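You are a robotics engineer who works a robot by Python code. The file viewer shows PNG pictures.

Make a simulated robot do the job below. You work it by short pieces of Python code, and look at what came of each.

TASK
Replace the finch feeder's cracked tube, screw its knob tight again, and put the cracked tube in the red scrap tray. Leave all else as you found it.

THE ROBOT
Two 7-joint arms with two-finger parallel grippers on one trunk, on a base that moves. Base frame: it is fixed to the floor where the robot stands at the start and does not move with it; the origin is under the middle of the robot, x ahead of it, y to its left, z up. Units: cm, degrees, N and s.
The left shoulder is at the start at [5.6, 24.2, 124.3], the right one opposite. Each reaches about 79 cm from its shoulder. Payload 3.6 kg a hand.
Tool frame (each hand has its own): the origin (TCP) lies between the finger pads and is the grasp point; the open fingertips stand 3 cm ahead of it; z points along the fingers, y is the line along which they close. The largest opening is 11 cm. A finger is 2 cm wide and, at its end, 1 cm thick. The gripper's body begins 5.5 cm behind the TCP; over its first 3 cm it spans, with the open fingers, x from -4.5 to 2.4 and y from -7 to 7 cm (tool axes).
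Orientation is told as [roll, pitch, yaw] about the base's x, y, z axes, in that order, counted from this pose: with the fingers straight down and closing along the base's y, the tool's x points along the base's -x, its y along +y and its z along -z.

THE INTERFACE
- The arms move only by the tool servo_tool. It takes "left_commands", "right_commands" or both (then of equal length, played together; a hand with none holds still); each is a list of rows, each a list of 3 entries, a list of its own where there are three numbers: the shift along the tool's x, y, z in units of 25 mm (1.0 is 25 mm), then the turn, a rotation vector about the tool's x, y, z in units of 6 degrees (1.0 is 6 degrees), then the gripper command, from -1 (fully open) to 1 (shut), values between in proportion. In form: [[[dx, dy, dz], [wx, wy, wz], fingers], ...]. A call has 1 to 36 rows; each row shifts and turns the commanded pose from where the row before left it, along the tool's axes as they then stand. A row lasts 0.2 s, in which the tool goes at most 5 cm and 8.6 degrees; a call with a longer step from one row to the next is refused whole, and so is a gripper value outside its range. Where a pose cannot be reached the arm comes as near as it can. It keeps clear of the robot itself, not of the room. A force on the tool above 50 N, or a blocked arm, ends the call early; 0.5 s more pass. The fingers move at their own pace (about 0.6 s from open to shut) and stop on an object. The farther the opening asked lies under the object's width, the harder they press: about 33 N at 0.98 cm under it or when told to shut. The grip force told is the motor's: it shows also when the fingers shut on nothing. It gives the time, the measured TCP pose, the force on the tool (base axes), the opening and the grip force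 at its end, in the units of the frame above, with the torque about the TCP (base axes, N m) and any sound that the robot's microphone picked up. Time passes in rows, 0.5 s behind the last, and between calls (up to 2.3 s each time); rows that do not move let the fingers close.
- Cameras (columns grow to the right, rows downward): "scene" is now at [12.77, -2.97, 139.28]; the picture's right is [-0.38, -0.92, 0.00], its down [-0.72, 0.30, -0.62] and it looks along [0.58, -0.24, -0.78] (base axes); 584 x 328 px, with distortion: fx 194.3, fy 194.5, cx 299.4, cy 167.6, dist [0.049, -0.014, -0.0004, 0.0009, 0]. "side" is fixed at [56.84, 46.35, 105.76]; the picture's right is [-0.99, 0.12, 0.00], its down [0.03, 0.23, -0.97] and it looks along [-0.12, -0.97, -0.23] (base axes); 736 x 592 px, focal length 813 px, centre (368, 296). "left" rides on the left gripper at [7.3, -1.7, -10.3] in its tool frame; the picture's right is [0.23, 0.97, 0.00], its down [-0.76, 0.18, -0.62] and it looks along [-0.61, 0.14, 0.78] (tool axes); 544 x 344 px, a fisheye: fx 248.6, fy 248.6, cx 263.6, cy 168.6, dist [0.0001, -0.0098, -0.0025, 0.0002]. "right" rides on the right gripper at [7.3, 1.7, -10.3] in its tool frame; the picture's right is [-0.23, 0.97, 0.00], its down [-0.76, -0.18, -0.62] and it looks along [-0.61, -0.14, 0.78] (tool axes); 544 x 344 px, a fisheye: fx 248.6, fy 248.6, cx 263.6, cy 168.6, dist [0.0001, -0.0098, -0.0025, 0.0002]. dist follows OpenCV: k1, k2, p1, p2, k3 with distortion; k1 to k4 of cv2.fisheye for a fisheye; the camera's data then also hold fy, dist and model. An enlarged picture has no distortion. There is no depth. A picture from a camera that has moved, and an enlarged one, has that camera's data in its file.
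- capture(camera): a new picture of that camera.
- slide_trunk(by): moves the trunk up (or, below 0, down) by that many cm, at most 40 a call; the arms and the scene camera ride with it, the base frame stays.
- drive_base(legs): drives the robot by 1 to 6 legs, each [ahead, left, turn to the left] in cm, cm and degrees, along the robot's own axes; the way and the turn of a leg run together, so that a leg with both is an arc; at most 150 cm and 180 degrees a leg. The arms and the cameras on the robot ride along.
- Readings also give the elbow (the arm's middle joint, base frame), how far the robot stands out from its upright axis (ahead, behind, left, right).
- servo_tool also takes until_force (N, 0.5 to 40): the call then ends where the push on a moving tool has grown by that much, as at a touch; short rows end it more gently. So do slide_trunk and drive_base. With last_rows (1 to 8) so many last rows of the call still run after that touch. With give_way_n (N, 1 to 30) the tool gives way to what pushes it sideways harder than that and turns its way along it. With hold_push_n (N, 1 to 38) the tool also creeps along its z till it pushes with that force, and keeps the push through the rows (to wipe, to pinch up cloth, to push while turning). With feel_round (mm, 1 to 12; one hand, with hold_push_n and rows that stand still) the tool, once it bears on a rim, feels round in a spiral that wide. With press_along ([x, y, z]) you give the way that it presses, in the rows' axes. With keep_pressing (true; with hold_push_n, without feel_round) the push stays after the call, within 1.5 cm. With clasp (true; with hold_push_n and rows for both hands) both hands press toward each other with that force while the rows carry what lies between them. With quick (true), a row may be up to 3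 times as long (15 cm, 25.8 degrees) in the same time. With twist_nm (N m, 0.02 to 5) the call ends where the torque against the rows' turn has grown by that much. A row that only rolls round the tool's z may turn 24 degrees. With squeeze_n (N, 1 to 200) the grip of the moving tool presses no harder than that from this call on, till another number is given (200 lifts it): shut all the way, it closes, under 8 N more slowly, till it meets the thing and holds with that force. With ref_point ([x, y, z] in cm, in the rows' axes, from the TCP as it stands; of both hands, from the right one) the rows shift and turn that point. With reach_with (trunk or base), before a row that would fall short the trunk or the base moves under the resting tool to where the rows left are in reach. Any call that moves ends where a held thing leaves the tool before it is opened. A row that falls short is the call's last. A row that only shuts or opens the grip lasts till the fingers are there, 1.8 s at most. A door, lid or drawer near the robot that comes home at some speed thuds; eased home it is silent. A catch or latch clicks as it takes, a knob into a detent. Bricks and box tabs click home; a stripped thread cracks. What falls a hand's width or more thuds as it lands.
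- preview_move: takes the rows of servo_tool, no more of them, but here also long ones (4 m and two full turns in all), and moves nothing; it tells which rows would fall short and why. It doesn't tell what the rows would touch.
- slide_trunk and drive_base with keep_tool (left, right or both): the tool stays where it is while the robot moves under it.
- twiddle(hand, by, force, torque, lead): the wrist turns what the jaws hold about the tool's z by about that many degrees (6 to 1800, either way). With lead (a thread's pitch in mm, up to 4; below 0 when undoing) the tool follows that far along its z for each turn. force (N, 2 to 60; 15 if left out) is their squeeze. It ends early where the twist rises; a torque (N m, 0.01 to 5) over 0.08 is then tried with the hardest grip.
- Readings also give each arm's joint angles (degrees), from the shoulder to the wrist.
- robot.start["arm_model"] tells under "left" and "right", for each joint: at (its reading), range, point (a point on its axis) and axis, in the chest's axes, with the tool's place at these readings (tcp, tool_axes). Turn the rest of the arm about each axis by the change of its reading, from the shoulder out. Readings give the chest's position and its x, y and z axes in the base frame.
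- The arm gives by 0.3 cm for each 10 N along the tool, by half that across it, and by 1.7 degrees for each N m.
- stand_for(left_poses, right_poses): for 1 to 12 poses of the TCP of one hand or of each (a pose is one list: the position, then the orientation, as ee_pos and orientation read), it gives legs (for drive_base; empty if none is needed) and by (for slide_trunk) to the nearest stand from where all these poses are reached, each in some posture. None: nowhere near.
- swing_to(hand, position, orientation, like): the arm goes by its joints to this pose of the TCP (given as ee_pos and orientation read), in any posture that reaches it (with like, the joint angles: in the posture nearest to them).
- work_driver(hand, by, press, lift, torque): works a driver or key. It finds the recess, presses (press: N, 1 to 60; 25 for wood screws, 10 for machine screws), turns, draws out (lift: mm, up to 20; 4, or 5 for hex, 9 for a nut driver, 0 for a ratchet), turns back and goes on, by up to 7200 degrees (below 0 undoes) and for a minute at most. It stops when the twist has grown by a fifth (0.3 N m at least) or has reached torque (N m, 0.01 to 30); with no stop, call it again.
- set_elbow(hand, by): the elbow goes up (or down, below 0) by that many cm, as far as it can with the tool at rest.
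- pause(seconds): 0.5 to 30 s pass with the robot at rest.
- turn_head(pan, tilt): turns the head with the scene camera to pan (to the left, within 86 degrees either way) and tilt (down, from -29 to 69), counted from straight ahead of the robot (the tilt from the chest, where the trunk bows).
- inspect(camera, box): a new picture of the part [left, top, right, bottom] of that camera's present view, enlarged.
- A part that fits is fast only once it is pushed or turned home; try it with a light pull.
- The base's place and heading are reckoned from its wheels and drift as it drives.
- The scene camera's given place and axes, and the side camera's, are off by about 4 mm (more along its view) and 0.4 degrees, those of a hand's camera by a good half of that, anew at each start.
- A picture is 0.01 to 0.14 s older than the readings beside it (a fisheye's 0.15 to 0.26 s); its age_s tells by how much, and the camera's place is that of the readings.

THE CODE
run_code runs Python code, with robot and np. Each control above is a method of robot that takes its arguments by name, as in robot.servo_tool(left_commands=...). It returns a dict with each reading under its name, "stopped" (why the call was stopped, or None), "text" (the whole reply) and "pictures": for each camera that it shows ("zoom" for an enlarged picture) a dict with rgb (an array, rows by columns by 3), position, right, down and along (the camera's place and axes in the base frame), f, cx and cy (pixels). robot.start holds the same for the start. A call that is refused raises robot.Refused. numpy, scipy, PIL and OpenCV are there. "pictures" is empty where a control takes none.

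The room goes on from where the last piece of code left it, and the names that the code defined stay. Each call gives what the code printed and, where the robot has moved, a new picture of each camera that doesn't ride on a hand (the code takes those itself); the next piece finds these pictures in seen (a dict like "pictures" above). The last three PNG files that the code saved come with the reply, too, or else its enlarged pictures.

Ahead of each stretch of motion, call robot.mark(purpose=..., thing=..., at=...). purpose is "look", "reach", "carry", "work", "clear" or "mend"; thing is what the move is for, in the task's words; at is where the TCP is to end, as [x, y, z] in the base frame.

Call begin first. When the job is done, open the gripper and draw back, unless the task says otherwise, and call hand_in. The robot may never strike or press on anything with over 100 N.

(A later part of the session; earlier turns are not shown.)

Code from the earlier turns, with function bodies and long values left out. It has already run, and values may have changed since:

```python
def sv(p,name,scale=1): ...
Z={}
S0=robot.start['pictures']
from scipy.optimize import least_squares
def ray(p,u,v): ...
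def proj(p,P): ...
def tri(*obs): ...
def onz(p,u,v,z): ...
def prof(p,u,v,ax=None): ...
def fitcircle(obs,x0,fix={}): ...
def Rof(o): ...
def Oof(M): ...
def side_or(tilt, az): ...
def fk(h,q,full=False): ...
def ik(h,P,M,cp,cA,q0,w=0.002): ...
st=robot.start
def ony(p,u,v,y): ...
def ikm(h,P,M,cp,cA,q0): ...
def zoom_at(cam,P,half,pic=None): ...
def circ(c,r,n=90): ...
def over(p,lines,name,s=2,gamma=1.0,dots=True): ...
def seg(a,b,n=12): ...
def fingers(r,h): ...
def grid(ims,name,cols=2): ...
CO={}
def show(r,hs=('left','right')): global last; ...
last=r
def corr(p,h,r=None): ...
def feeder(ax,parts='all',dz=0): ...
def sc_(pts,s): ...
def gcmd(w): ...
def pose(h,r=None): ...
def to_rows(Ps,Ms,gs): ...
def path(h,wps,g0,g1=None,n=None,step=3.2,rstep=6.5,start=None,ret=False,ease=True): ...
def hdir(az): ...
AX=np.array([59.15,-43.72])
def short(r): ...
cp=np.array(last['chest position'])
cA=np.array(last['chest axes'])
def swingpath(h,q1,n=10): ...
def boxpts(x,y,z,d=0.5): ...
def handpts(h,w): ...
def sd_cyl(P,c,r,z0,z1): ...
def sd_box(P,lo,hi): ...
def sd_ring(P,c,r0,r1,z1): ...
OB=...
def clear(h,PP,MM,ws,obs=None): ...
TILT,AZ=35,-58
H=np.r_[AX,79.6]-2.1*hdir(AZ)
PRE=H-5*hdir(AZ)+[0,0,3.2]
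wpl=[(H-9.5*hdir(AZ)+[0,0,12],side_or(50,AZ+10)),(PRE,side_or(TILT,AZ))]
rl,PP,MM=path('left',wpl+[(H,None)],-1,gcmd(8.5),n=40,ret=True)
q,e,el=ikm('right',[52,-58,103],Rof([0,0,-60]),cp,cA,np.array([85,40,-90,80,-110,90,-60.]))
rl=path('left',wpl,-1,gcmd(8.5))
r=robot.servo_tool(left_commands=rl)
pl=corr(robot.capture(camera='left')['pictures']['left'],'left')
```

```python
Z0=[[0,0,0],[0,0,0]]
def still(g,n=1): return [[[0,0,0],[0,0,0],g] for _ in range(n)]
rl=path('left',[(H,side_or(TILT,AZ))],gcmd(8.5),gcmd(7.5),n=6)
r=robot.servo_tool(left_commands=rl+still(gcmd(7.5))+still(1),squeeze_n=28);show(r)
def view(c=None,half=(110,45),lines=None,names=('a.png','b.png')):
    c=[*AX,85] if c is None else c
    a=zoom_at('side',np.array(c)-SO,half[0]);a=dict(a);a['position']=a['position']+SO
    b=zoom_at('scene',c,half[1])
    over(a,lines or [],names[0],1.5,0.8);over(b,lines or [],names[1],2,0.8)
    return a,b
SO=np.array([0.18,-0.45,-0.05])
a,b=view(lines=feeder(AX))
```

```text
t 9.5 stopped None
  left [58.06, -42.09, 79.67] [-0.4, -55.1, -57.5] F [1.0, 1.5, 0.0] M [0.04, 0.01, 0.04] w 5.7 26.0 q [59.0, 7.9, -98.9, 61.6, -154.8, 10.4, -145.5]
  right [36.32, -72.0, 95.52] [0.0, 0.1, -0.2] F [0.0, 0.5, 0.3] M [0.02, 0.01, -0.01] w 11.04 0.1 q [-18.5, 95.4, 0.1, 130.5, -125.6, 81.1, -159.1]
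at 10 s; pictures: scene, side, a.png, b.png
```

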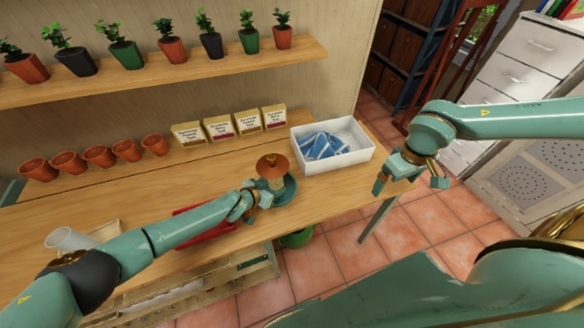

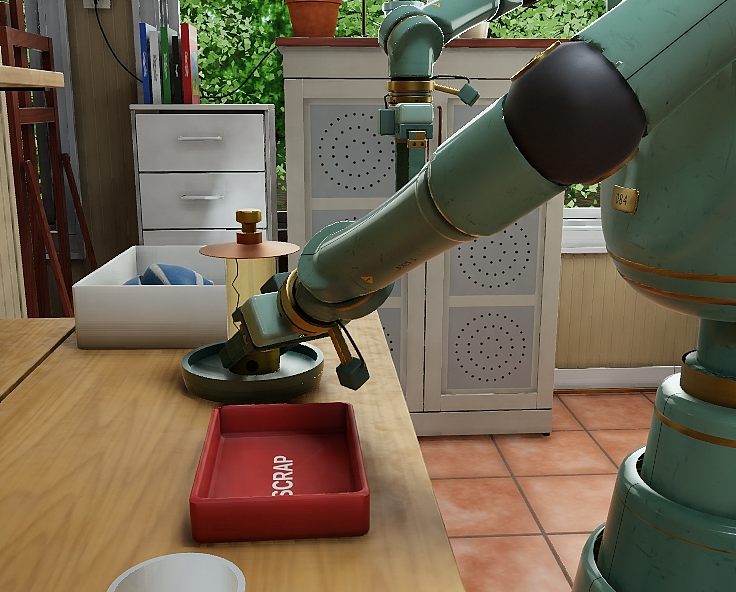

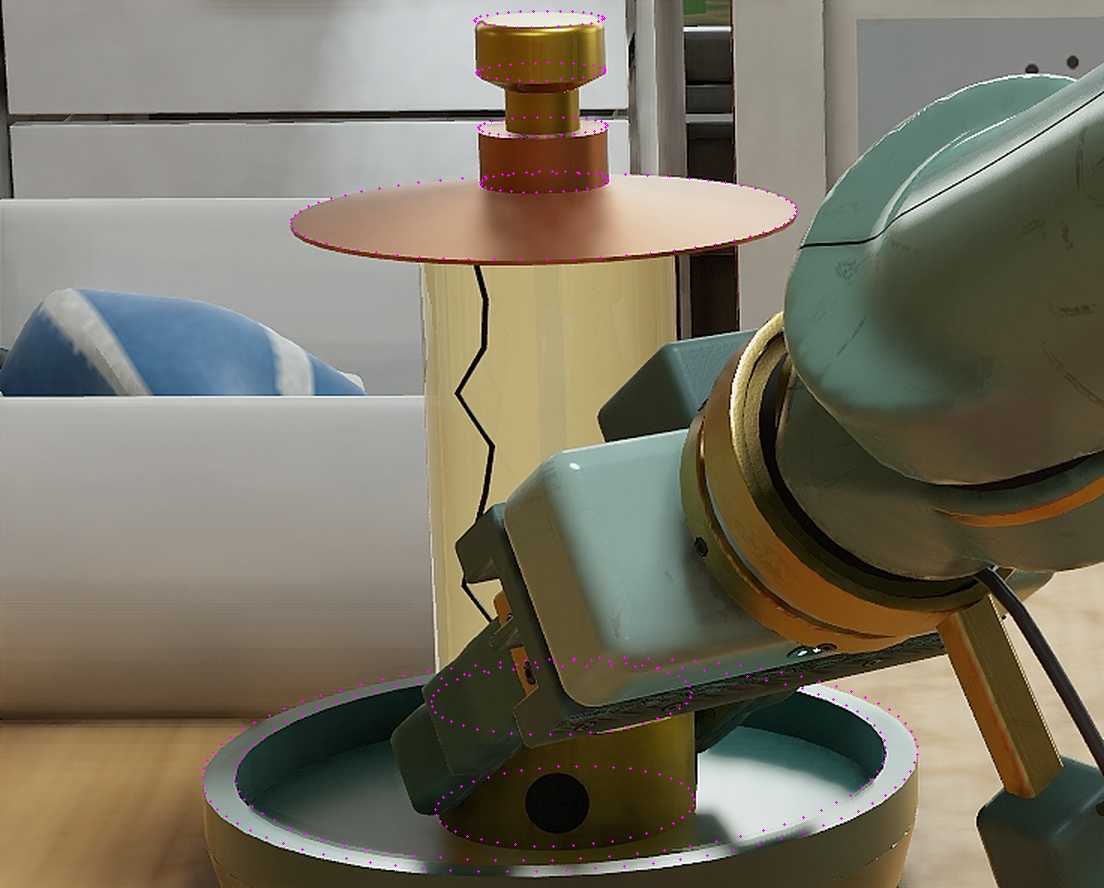

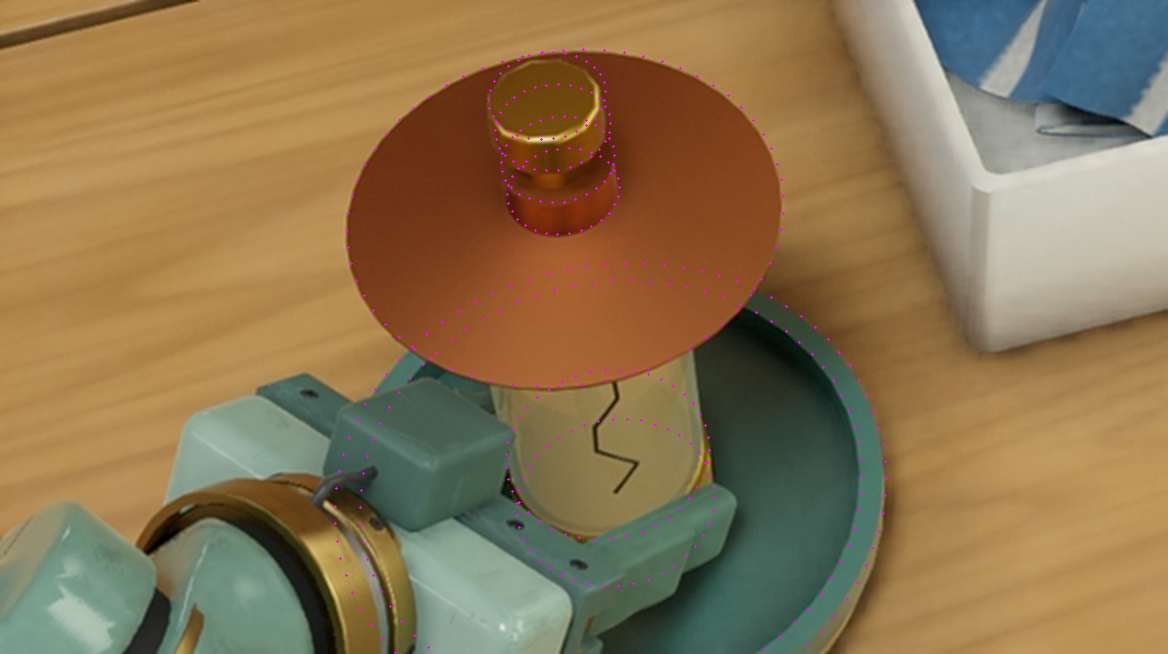

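```python
HOLD=pose('left')
robot.mark(purpose='reach',thing='knob',at=[*AX,95.8])
r=robot.swing_to(hand='right',position=[52,-58,102],orientation=[0,0,-60],like=[98,50,-100,106,-118,98,-95]);show(r)
if r['stopped'] is None and r['right_joint angles'][0]>30:
    rr=path('right',[([*AX,98.7],[0,0,-90])],-1,gcmd(4.6))
    pv=robot.preview_move(right_commands=rr);print(pv['text'])
    if 'every row' in pv['text']:
        r=robot.servo_tool(right_commands=rr);show(r)
        zr=corr(zoom_at('right',[*AX,94],90),'right')
        over(zr,feeder(AX)[:5]+fingers(last,'right'),'c.png',2,0.7)
        a,b=view([*AX,95],(62,40),feeder(AX)[:5]+fingers(last,'right'))
```

```text
t 13.8 stopped None
  left [58.07, -42.1, 79.67] [-0.6, -55.1, -57.3] F [2.7, 1.8, 0.7] M [0.02, -0.02, 0.02] w 5.7 25.7 q [58.7, 7.7, -98.6, 61.2, -154.1, 10.3, -146.4]
  right [52.03, -57.99, 102.1] [-0.2, 0.2, -59.9] F [-0.9, -0.5, 0.2] M [-0.03, 0.01, 0.01] w 11.04 0.1 q [99.1, 50.9, -100.4, 106.6, -120.0, 98.3, -95.2]
every row is in reach
t 16.0 stopped None
  left [58.06, -42.1, 79.66] [-0.6, -55.1, -57.3] F [0.8, 0.9, -0.4] M [0.04, 0.01, 0.04] w 5.7 25.7 q [58.7, 7.7, -98.6, 61.2, -154.1, 10.3, -146.4]
  right [59.25, -43.61, 98.61] [0.2, 0.2, -90.1] F [1.1, -0.7, -0.3] M [-0.01, -0.01, 0.0] w 4.62 0.0 q [91.2, 21.7, -95.6, 79.2, -122.9, 98.3, -62.3]
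at 16 s; pictures: scene, side, c.png, a.png, b.png
```

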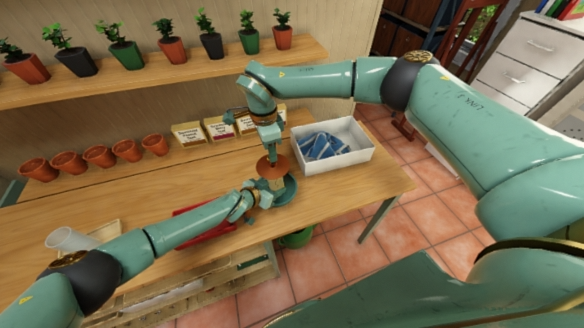

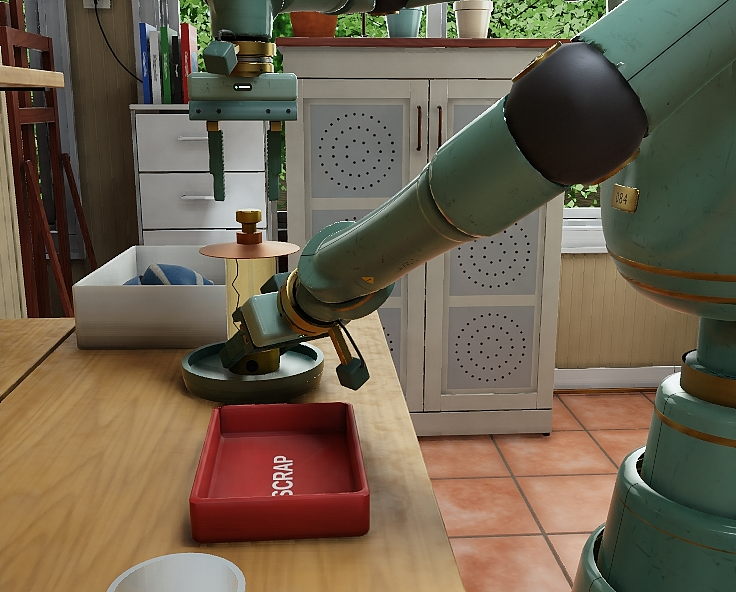

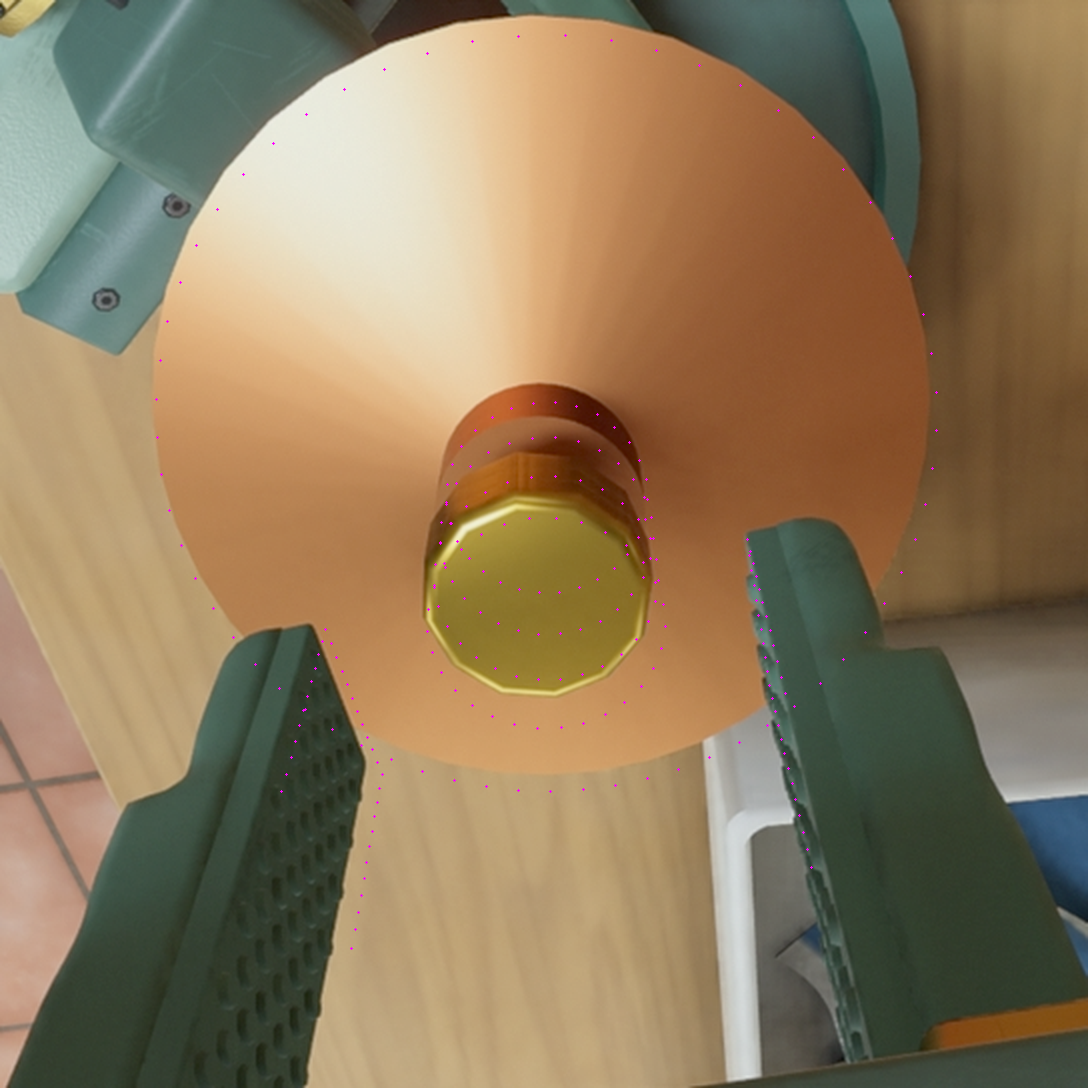

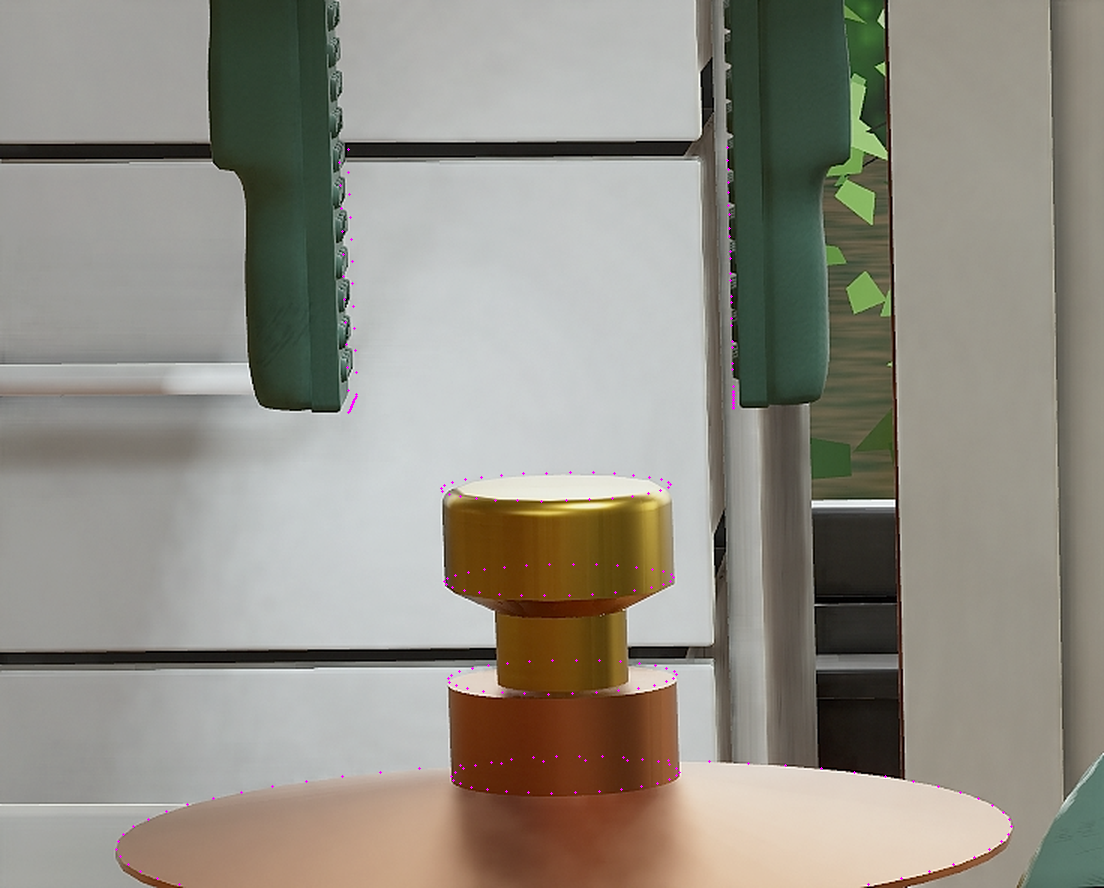

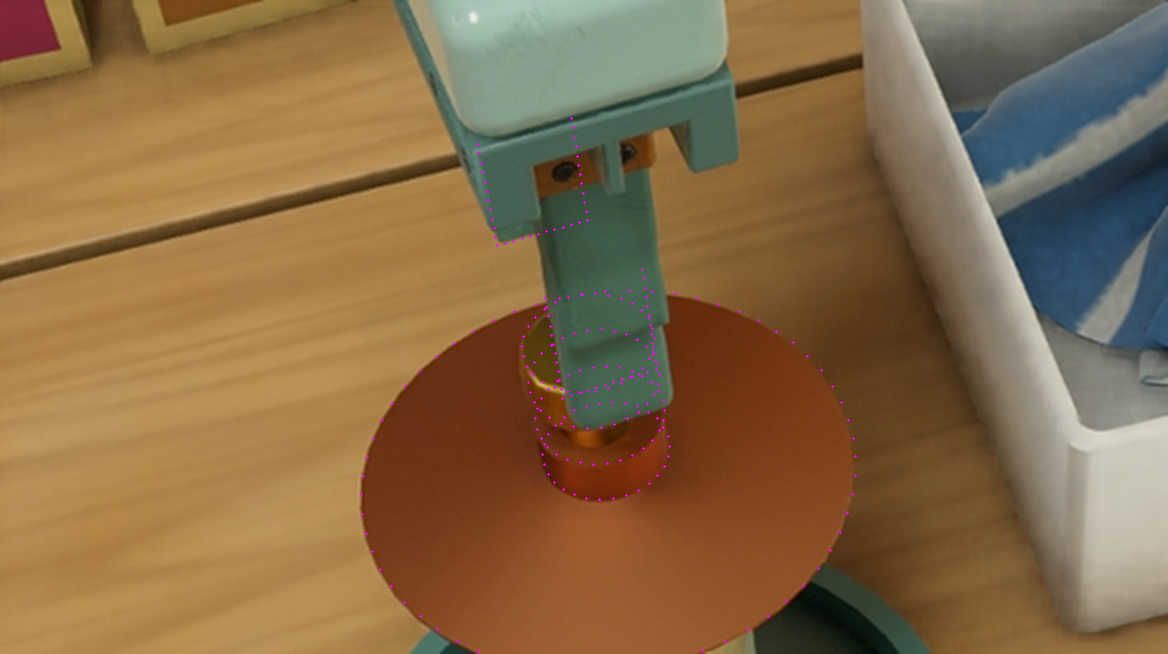

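```python
def intool(p,h,r):
    P,M=pose(h,r);return M.T@(p['position']-P),[(M.T@p[k]).round(4).tolist() for k in ('right','down','along')]
print(intool(Z['right_f1'],'right',st))
c=robot.capture(camera='right');print(c.keys());print(intool(c['pictures']['right'],'right',last))
print(intool(zr,'right',last))
zr2=zoom_at('right',[*AX,94],90)
over(corr(zr2,'right'),feeder(AX)[:5]+fingers(last,'right'),'c.png',2,0.7)
print({k:v for k,v in zr2.items() if k!='rgb'});print({k:v for k,v in zr.items() if k!='rgb'})
```

```text
(array([  7.15,   1.79, -10.25]), [[-0.2249, 0.9744, 0.0015], [-0.7628, -0.1751, -0.6224], [-0.6061, -0.1411, 0.7827]])
dict_keys(['stopped', 'text', 'taken', 'pictures'])
(array([  7.32,   1.74, -10.27]), [[-0.2288, 0.9735, 0.0007], [-0.7614, -0.1785, -0.6232], [-0.6065, -0.1431, 0.7822]])
(array([ 7.49,  1.78, -9.89]), [[-0.2288, 0.9735, 0.0007], [-0.7614, -0.1785, -0.6232], [-0.6065, -0.1431, 0.7822]])
{'position': array([ 60.97, -36.33, 108.91]), 'right': array([ 0.97, -0.23,  0.  ]), 'down': array([-0.18, -0.76,  0.62]), 'along': array([-0.14, -0.6 , -0.78]), 'f': 669.8, 'cx': 277.2, 'cy': 422.8, 'age_s': 0.237}
{'position': array([ 61.01, -36.16, 108.54]), 'right': array([ 0.97, -0.23,  0.  ]), 'down': array([-0.18, -0.76,  0.62]), 'along': array([-0.14, -0.6 , -0.78]), 'f': 669.8, 'cx': 277.2, 'cy': 422.8, 'age_s': 0.237}
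at 16 s; pictures: c.png
```

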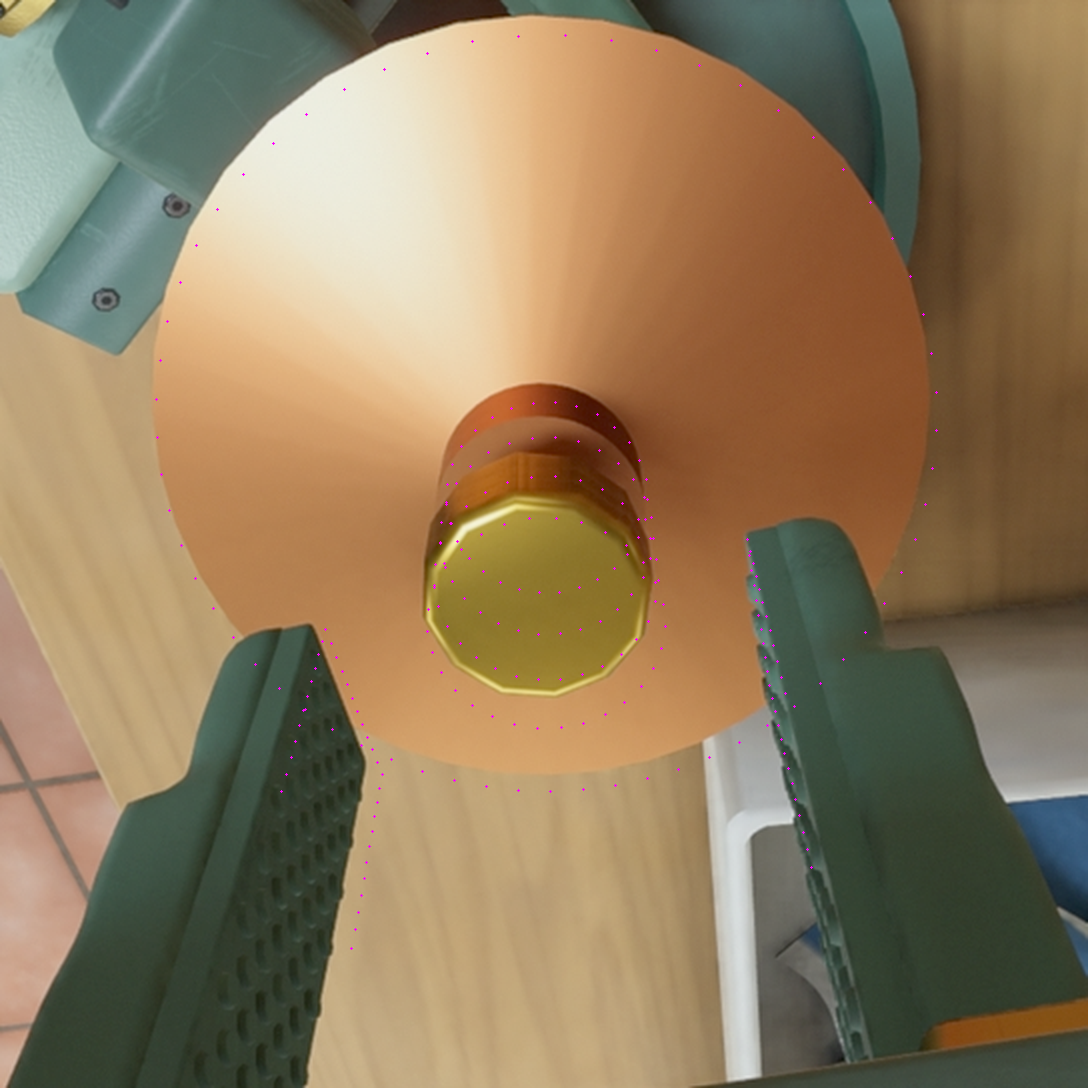

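```python
def ortho(A):
    u,_,v=np.linalg.svd(np.array(A));return u@v
MN={'right':(np.array([7.28,1.71,-10.27]),ortho([[-0.2275,0.9738,0],[-0.7618,-0.178,-0.623],[-0.6065,-0.1418,0.7823]])),
    'left':(np.array([7.28,-1.71,-10.27]),ortho([[0.2275,0.9738,0],[-0.7618,0.178,-0.623],[-0.6065,0.1418,0.7823]]))}
def tcp_from_cam(p,h):
    A=ortho([p['right'],p['down'],p['along']]);M=A.T@MN[h][1]
    return np.array(p['position'])-M@MN[h][0],M
def toolcam(p,h,off=None):
    p=dict(p);off=CO[h] if off is None else off
    p['position']=MN[h][0]+off;p['right'],p['down'],p['along']=MN[h][1];return p
for nm,p,h,rr_ in (('st',S0['right'],'right',st),('st',S0['left'],'left',st),('now',zr2,'right',last)):
    P,M=tcp_from_cam(p,h);print(nm,h,P,Oof(M),rr_[h+'_ee_pos'],rr_[h+'_orientation'])
obsR=[(Z['right_f1'],1,5.5,(338,305),1.5),(Z['right_f1'],-1,5.5,(336,535),1.5),(Z['right_f-1'],1,-5.5,(417,297),1.5),(Z['right_f-1'],-1,-5.5,(523,489),1.5),(zr2,1,2.3,(745,532),2),(zr2,1,-2.3,(313,623),2),(zr2,-1,-2.3,(367,765),2)]
def res(x):
    return np.concatenate([(proj(toolcam(p,'right',x[:3]),[a*x[3],w+np.sign(w)*x[4],3])[0]*s-uv)/s/p['f']*16 for p,a,w,uv,s in obsR])
s=least_squares(res,[0,0,0,1,0.05]);print(s.x,s.fun);CO['right']=s.x[:3];ex=s.x[4]
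obsL=[(Z['left_f1'],1,5.5,(399,270),1.5),(Z['left_f1'],-1,5.5,(293,465),1.5),(Z['left_f-1'],1,-5.5,(485,274),1.5),(Z['left_f-1'],-1,-5.5,(486,500),1.5)]
s=least_squares(lambda x:np.concatenate([(proj(toolcam(p,'left',x[:3]),[a*x[3],w+np.sign(w)*ex,3])[0]*s-uv)/s/p['f']*16 for p,a,w,uv,s in obsL]),[0,0,0,1]);print(s.x);CO['left']=s.x[:3]
tc=toolcam(zr2,'right')
roofpts=sc_([(153,400),(270,120),(545,15),(800,113),(930,395),(885,570),(700,738),(550,774),(400,746),(215,600)],2)
print('roof',fitcircle([(tc,roofpts)],[0.1,0.1,8.4,5.5],{'r':5.5}),fitcircle([(tc,roofpts)],[0.1,0.1,8.4,5.5],{'z':8.42}))
print('knob top',onz(tc,538/2,596/2,4.0),'side: tips to knob top',prof(a,540/1.5,408/1.5),prof(a,557/1.5,487/1.5))
```

```text
st right [ 30.64 -38.65  95.59] [-0.07  0.06  0.06] [30.52, -38.73, 95.61] [0.0, 0.0, -0.1]
st left [ 44.15  -3.62 105.43] [ 0.04 -0.03 -0.03] [44.04, -3.64, 105.51] [0.0, 0.0, 0.0]
now right [ 59.27 -43.57  98.61] [  0.16   0.19 -90.17] [59.25, -43.61, 98.61] [0.2, 0.2, -90.1]
[0.2  0.15 0.16 0.99 0.1 ] [-0.01 -0.01  0.01 -0.04  0.01  0.03  0.01  0.04 -0.01 -0.02 -0.01 -0.
  0.01  0.  ]
[ 0.12 -0.01 -0.01  0.99]
roof ({'r': 5.5, 'x': 0.04, 'y': -0.07, 'z': 8.43}, 0.032) ({'z': 8.42, 'x': 0.04, 'y': -0.07, 'r': 5.5}, 0.032)
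knob top [ 0.22 -0.03  4.  ] side: tips to knob top (0.16, 95.52) (-0.01, 94.55)
at 16 s; pictures: none, as the robot has not moved
```

```python
AR=np.array([59.12,-43.55])
rr=path('right',[([*AR,95.8],[0,0,-90])],gcmd(4.6),gcmd(3.8),n=4)
r=robot.servo_tool(right_commands=rr+still(gcmd(3.8))+still(1),squeeze_n=30);show(r)
robot.mark(purpose='work',thing='knob',at=[*AR,96.3])
if np.linalg.norm(r['right_contact_force'])<10 and 2.3<r['right_gripper_width']<3:
    r=robot.servo_tool(right_commands=[[[0,0,0],[0,0,-0.4],1]]*2);show(r);print(r['text'][-200:])
a,b=view([*AX,93],(62,40),feeder(AX)[:5])
```

```text
t 17.6 stopped None
  left [58.06, -42.11, 79.67] [-0.6, -55.1, -57.3] F [0.4, 2.0, -0.2] M [0.04, 0.02, 0.04] w 5.7 25.4 q [58.7, 7.7, -98.6, 61.2, -154.1, 10.3, -146.4]
  right [59.14, -43.7, 95.73] [0.1, -0.5, -90.2] F [0.6, -1.9, -1.1] M [0.04, 0.01, -0.02] w 2.6 33.0 q [88.5, 20.9, -96.6, 77.8, -124.1, 95.9, -61.3]
t 18.3 stopped None
  left [58.06, -42.11, 79.67] [-0.6, -55.1, -57.3] F [2.6, 1.6, -0.9] M [-0.01, 0.0, 0.05] w 5.7 25.8 q [58.7, 7.7, -98.6, 61.2, -154.1, 10.3, -146.4]
  right [59.14, -43.7, 95.73] [0.0, -0.4, -85.6] F [0.7, -1.5, 2.4] M [-0.11, 0.02, -0.19] w 2.6 33.0 q [88.8, 20.9, -97.2, 77.8, -123.4, 95.3, -65.6]
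-0.5]
stands out: [58.9, 29.9, 32.6, 39.5]
chest position: [9.58, -33.07, 124.58]
chest axes: [[0.995, -0.0058, -0.1002], [0.0059, 1.0, 0.0001], [0.1002, -0.0007, 0.995]]
head pan, tilt: [-22.6, 51.4]
at 18 s; pictures: scene, side, a.png, b.png
```

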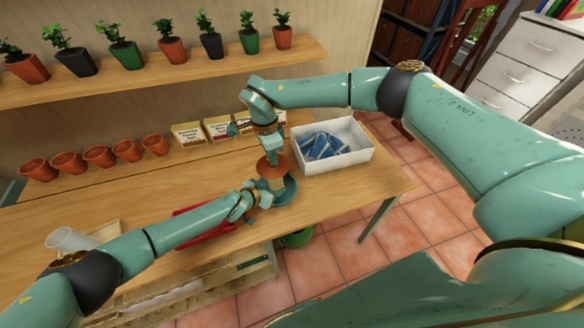

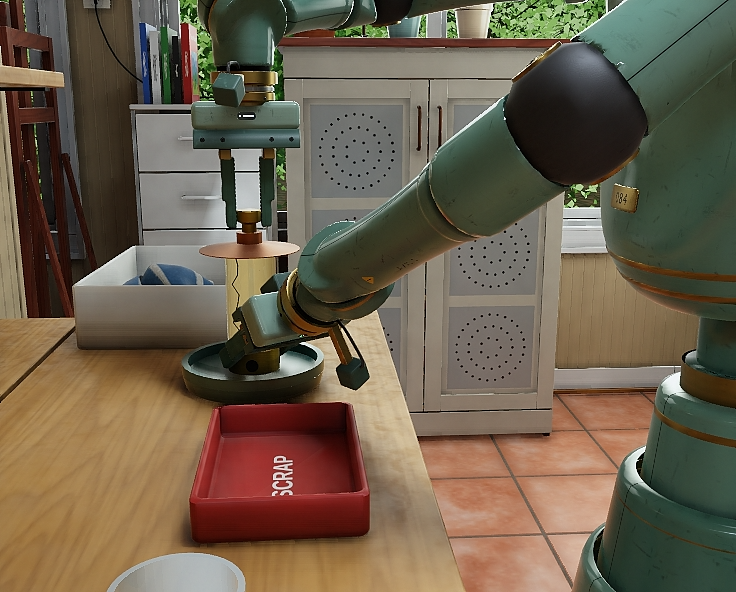

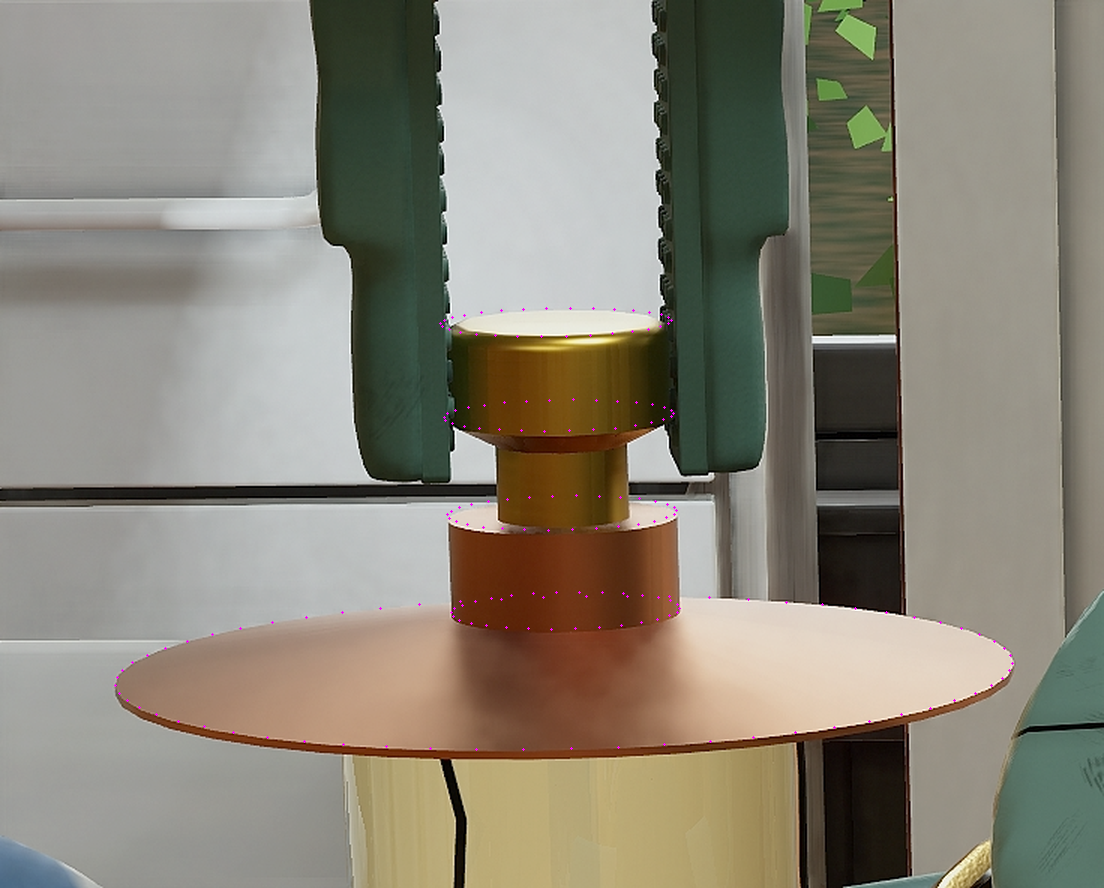

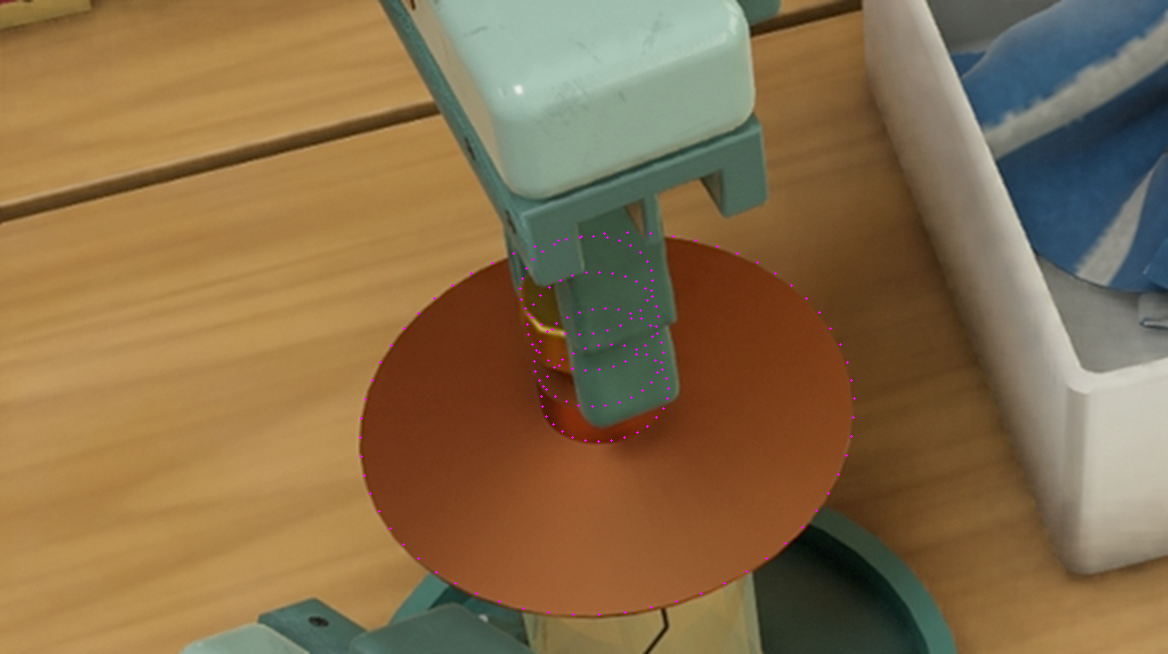

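```python
def hz_(h,pt=(0,0,2.5),half=60):
    P,M=pose(h);return zoom_at(h,P+M@np.array(pt),half)
k0=hz_('right');print(tcp_from_cam(k0,'right')[0],Oof(tcp_from_cam(k0,'right')[1]))
r=robot.servo_tool(right_commands=[[[0,0,0],[0,0,-1.0],1]]*2);show(r)
k1=hz_('right')
if abs(r['right_moment'][2])<0.6:
    r=robot.servo_tool(right_commands=[[[0,0,-0.003],[0,0,-3.0],1]]*4);show(r)
k2=hz_('right');print(tcp_from_cam(k2,'right')[0],Oof(tcp_from_cam(k2,'right')[1]))
grid([over(toolcam(k,'right'),[circ([0,0,1.3],1.4,36)],None,1,0.8) for k in (k0,k1,k2)],'c.png',3)
a,b=view([*AX,93],(62,40),feeder(AX)[:5])
```

```text
[ 59.07 -43.64  95.7 ] [ -0.06  -0.41 -85.63]
t 19.1 stopped None
  left [58.06, -42.11, 79.66] [-0.6, -55.1, -57.3] F [0.3, 1.9, -0.1] M [0.05, -0.05, 0.04] w 5.7 25.9 q [58.7, 7.8, -98.6, 61.3, -154.2, 10.3, -146.4]
  right [59.16, -43.7, 95.73] [0.1, -0.3, -73.3] F [0.7, -2.0, -0.6] M [-0.02, -0.06, -0.14] w 2.6 33.0 q [89.8, 20.8, -98.8, 77.9, -121.7, 93.9, -77.1]
t 20.2 stopped None
  left [57.97, -42.21, 79.69] [-0.5, -55.1, -57.4] F [-0.3, 0.4, -0.3] M [0.03, 0.02, -0.03] w 5.7 26.2 q [58.8, 8.0, -98.5, 61.9, -154.3, 10.7, -146.5]
  right [59.15, -43.66, 95.76] [0.0, -0.3, -1.0] F [4.7, 0.8, -0.4] M [0.03, -0.07, -0.04] w 2.6 33.0 q [94.6, 20.3, -105.9, 78.7, -113.8, 87.5, -146.5]
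[ 59.07 -43.68  95.77] [-0.01 -0.32 -1.06]
at 20 s; pictures: scene, side, c.png, a.png, b.png
```

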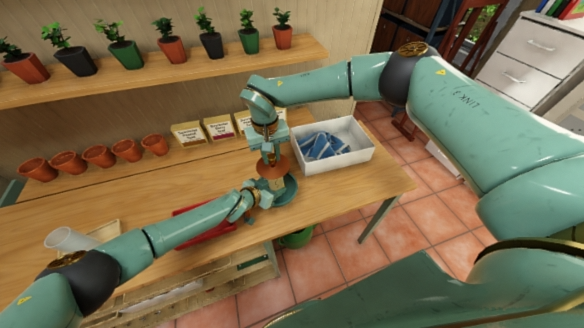

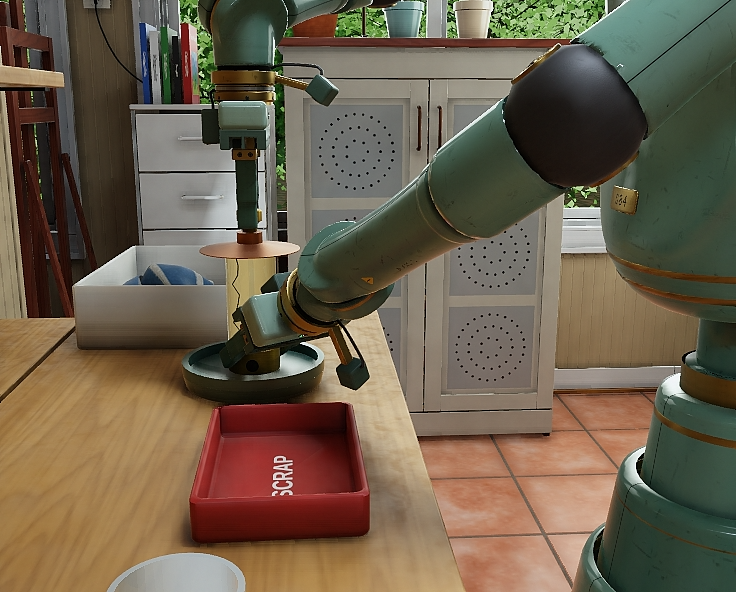

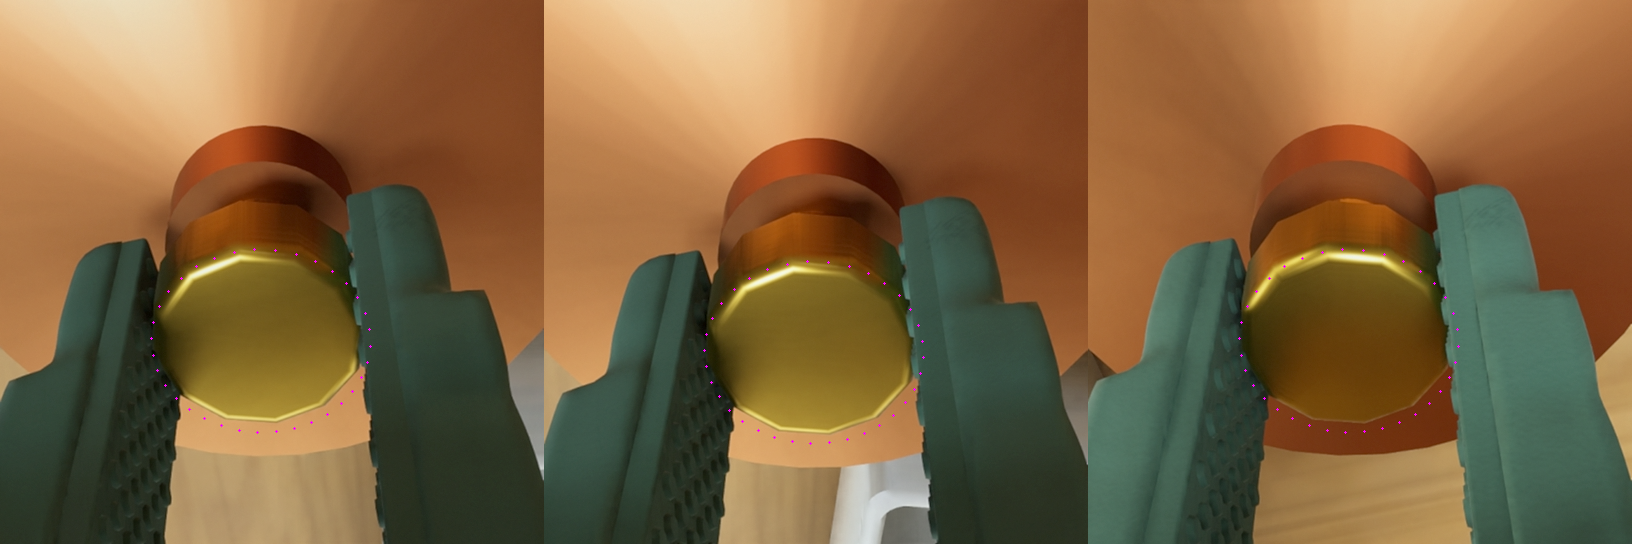

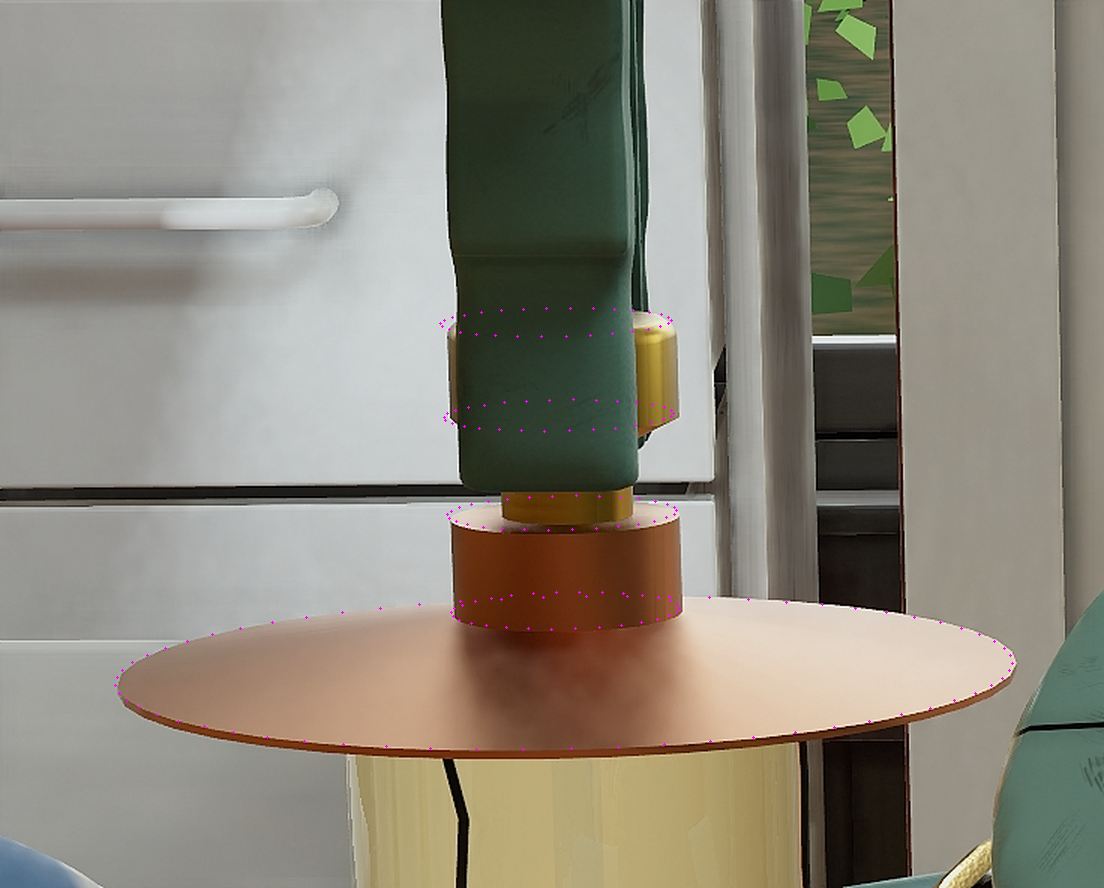

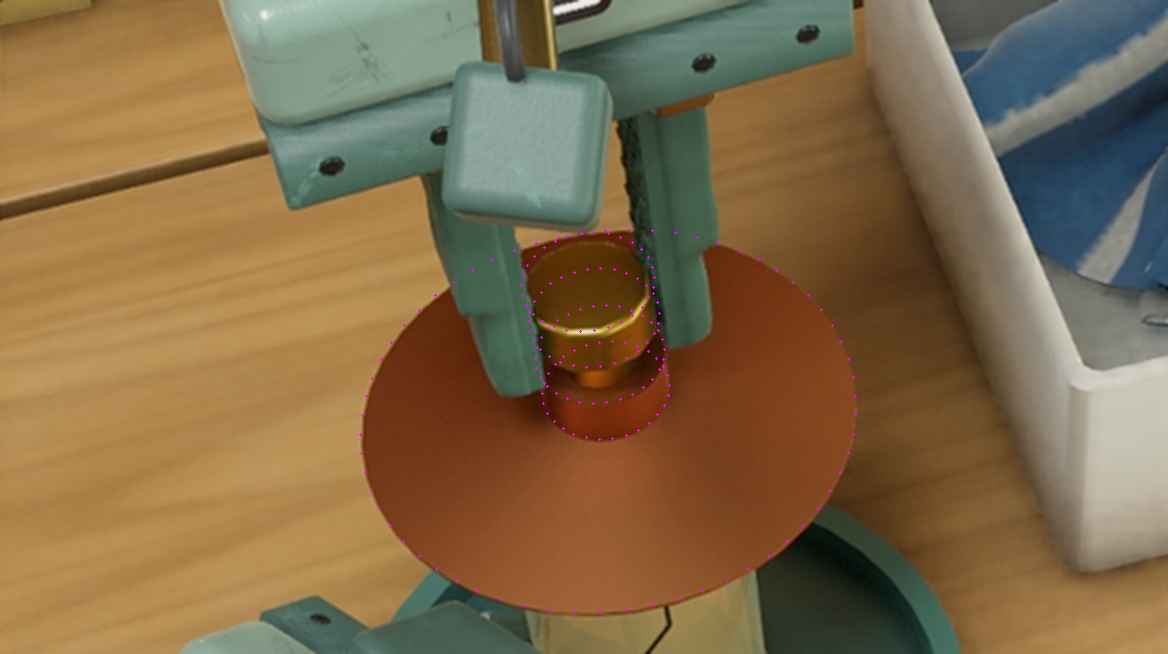

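```python
r=robot.twiddle(hand='right',by=-1800,force=15,lead=-1.0);show(r);print(r['text'][:400]);print({k:v for k,v in r.items() if k not in st})
a,b=view([*AX,93],(62,40),feeder(AX)[:5])
```

```text
t 82.4 stopped it has come off its thread and is still held
  left [57.96, -42.19, 79.67] [-0.5, -55.1, -57.4] F [0.0, -0.1, -0.5] M [0.03, 0.01, -0.02] w 5.7 25.4 q [58.9, 7.9, -98.5, 61.8, -154.3, 10.7, -146.5]
  right [59.26, -43.67, 96.83] [0.0, 0.1, -0.3] F [-0.2, 0.3, -0.9] M [0.03, 0.0, 0.01] w 2.62 12.3 q [102.8, 17.4, -117.8, 78.4, -99.7, 78.6, -145.6]
time_s: 82.4
left_ee_pos: [57.96, -42.19, 79.67]
left_orientation: [-0.5, -55.1, -57.4]
left_contact_force: [0.0, -0.1, -0.5]
left_moment: [0.03, 0.01, -0.02]
left_gripper_width: 5.7
left_gripper_force: 25.4
left_joint angles: [58.9, 7.9, -98.5, 61.8, -154.3, 10.7, -146.5]
left_elbow: [36.68, -7.51, 104.98]
right_ee_pos: [59.26, -43.67, 96.83]
right_orientation: [0.0, 0.1, -0.3]
right_contact_forc
{'fingers rolled': -1440.0, 'strokes': 9}
at 82 s; pictures: scene, side, a.png, b.png
```

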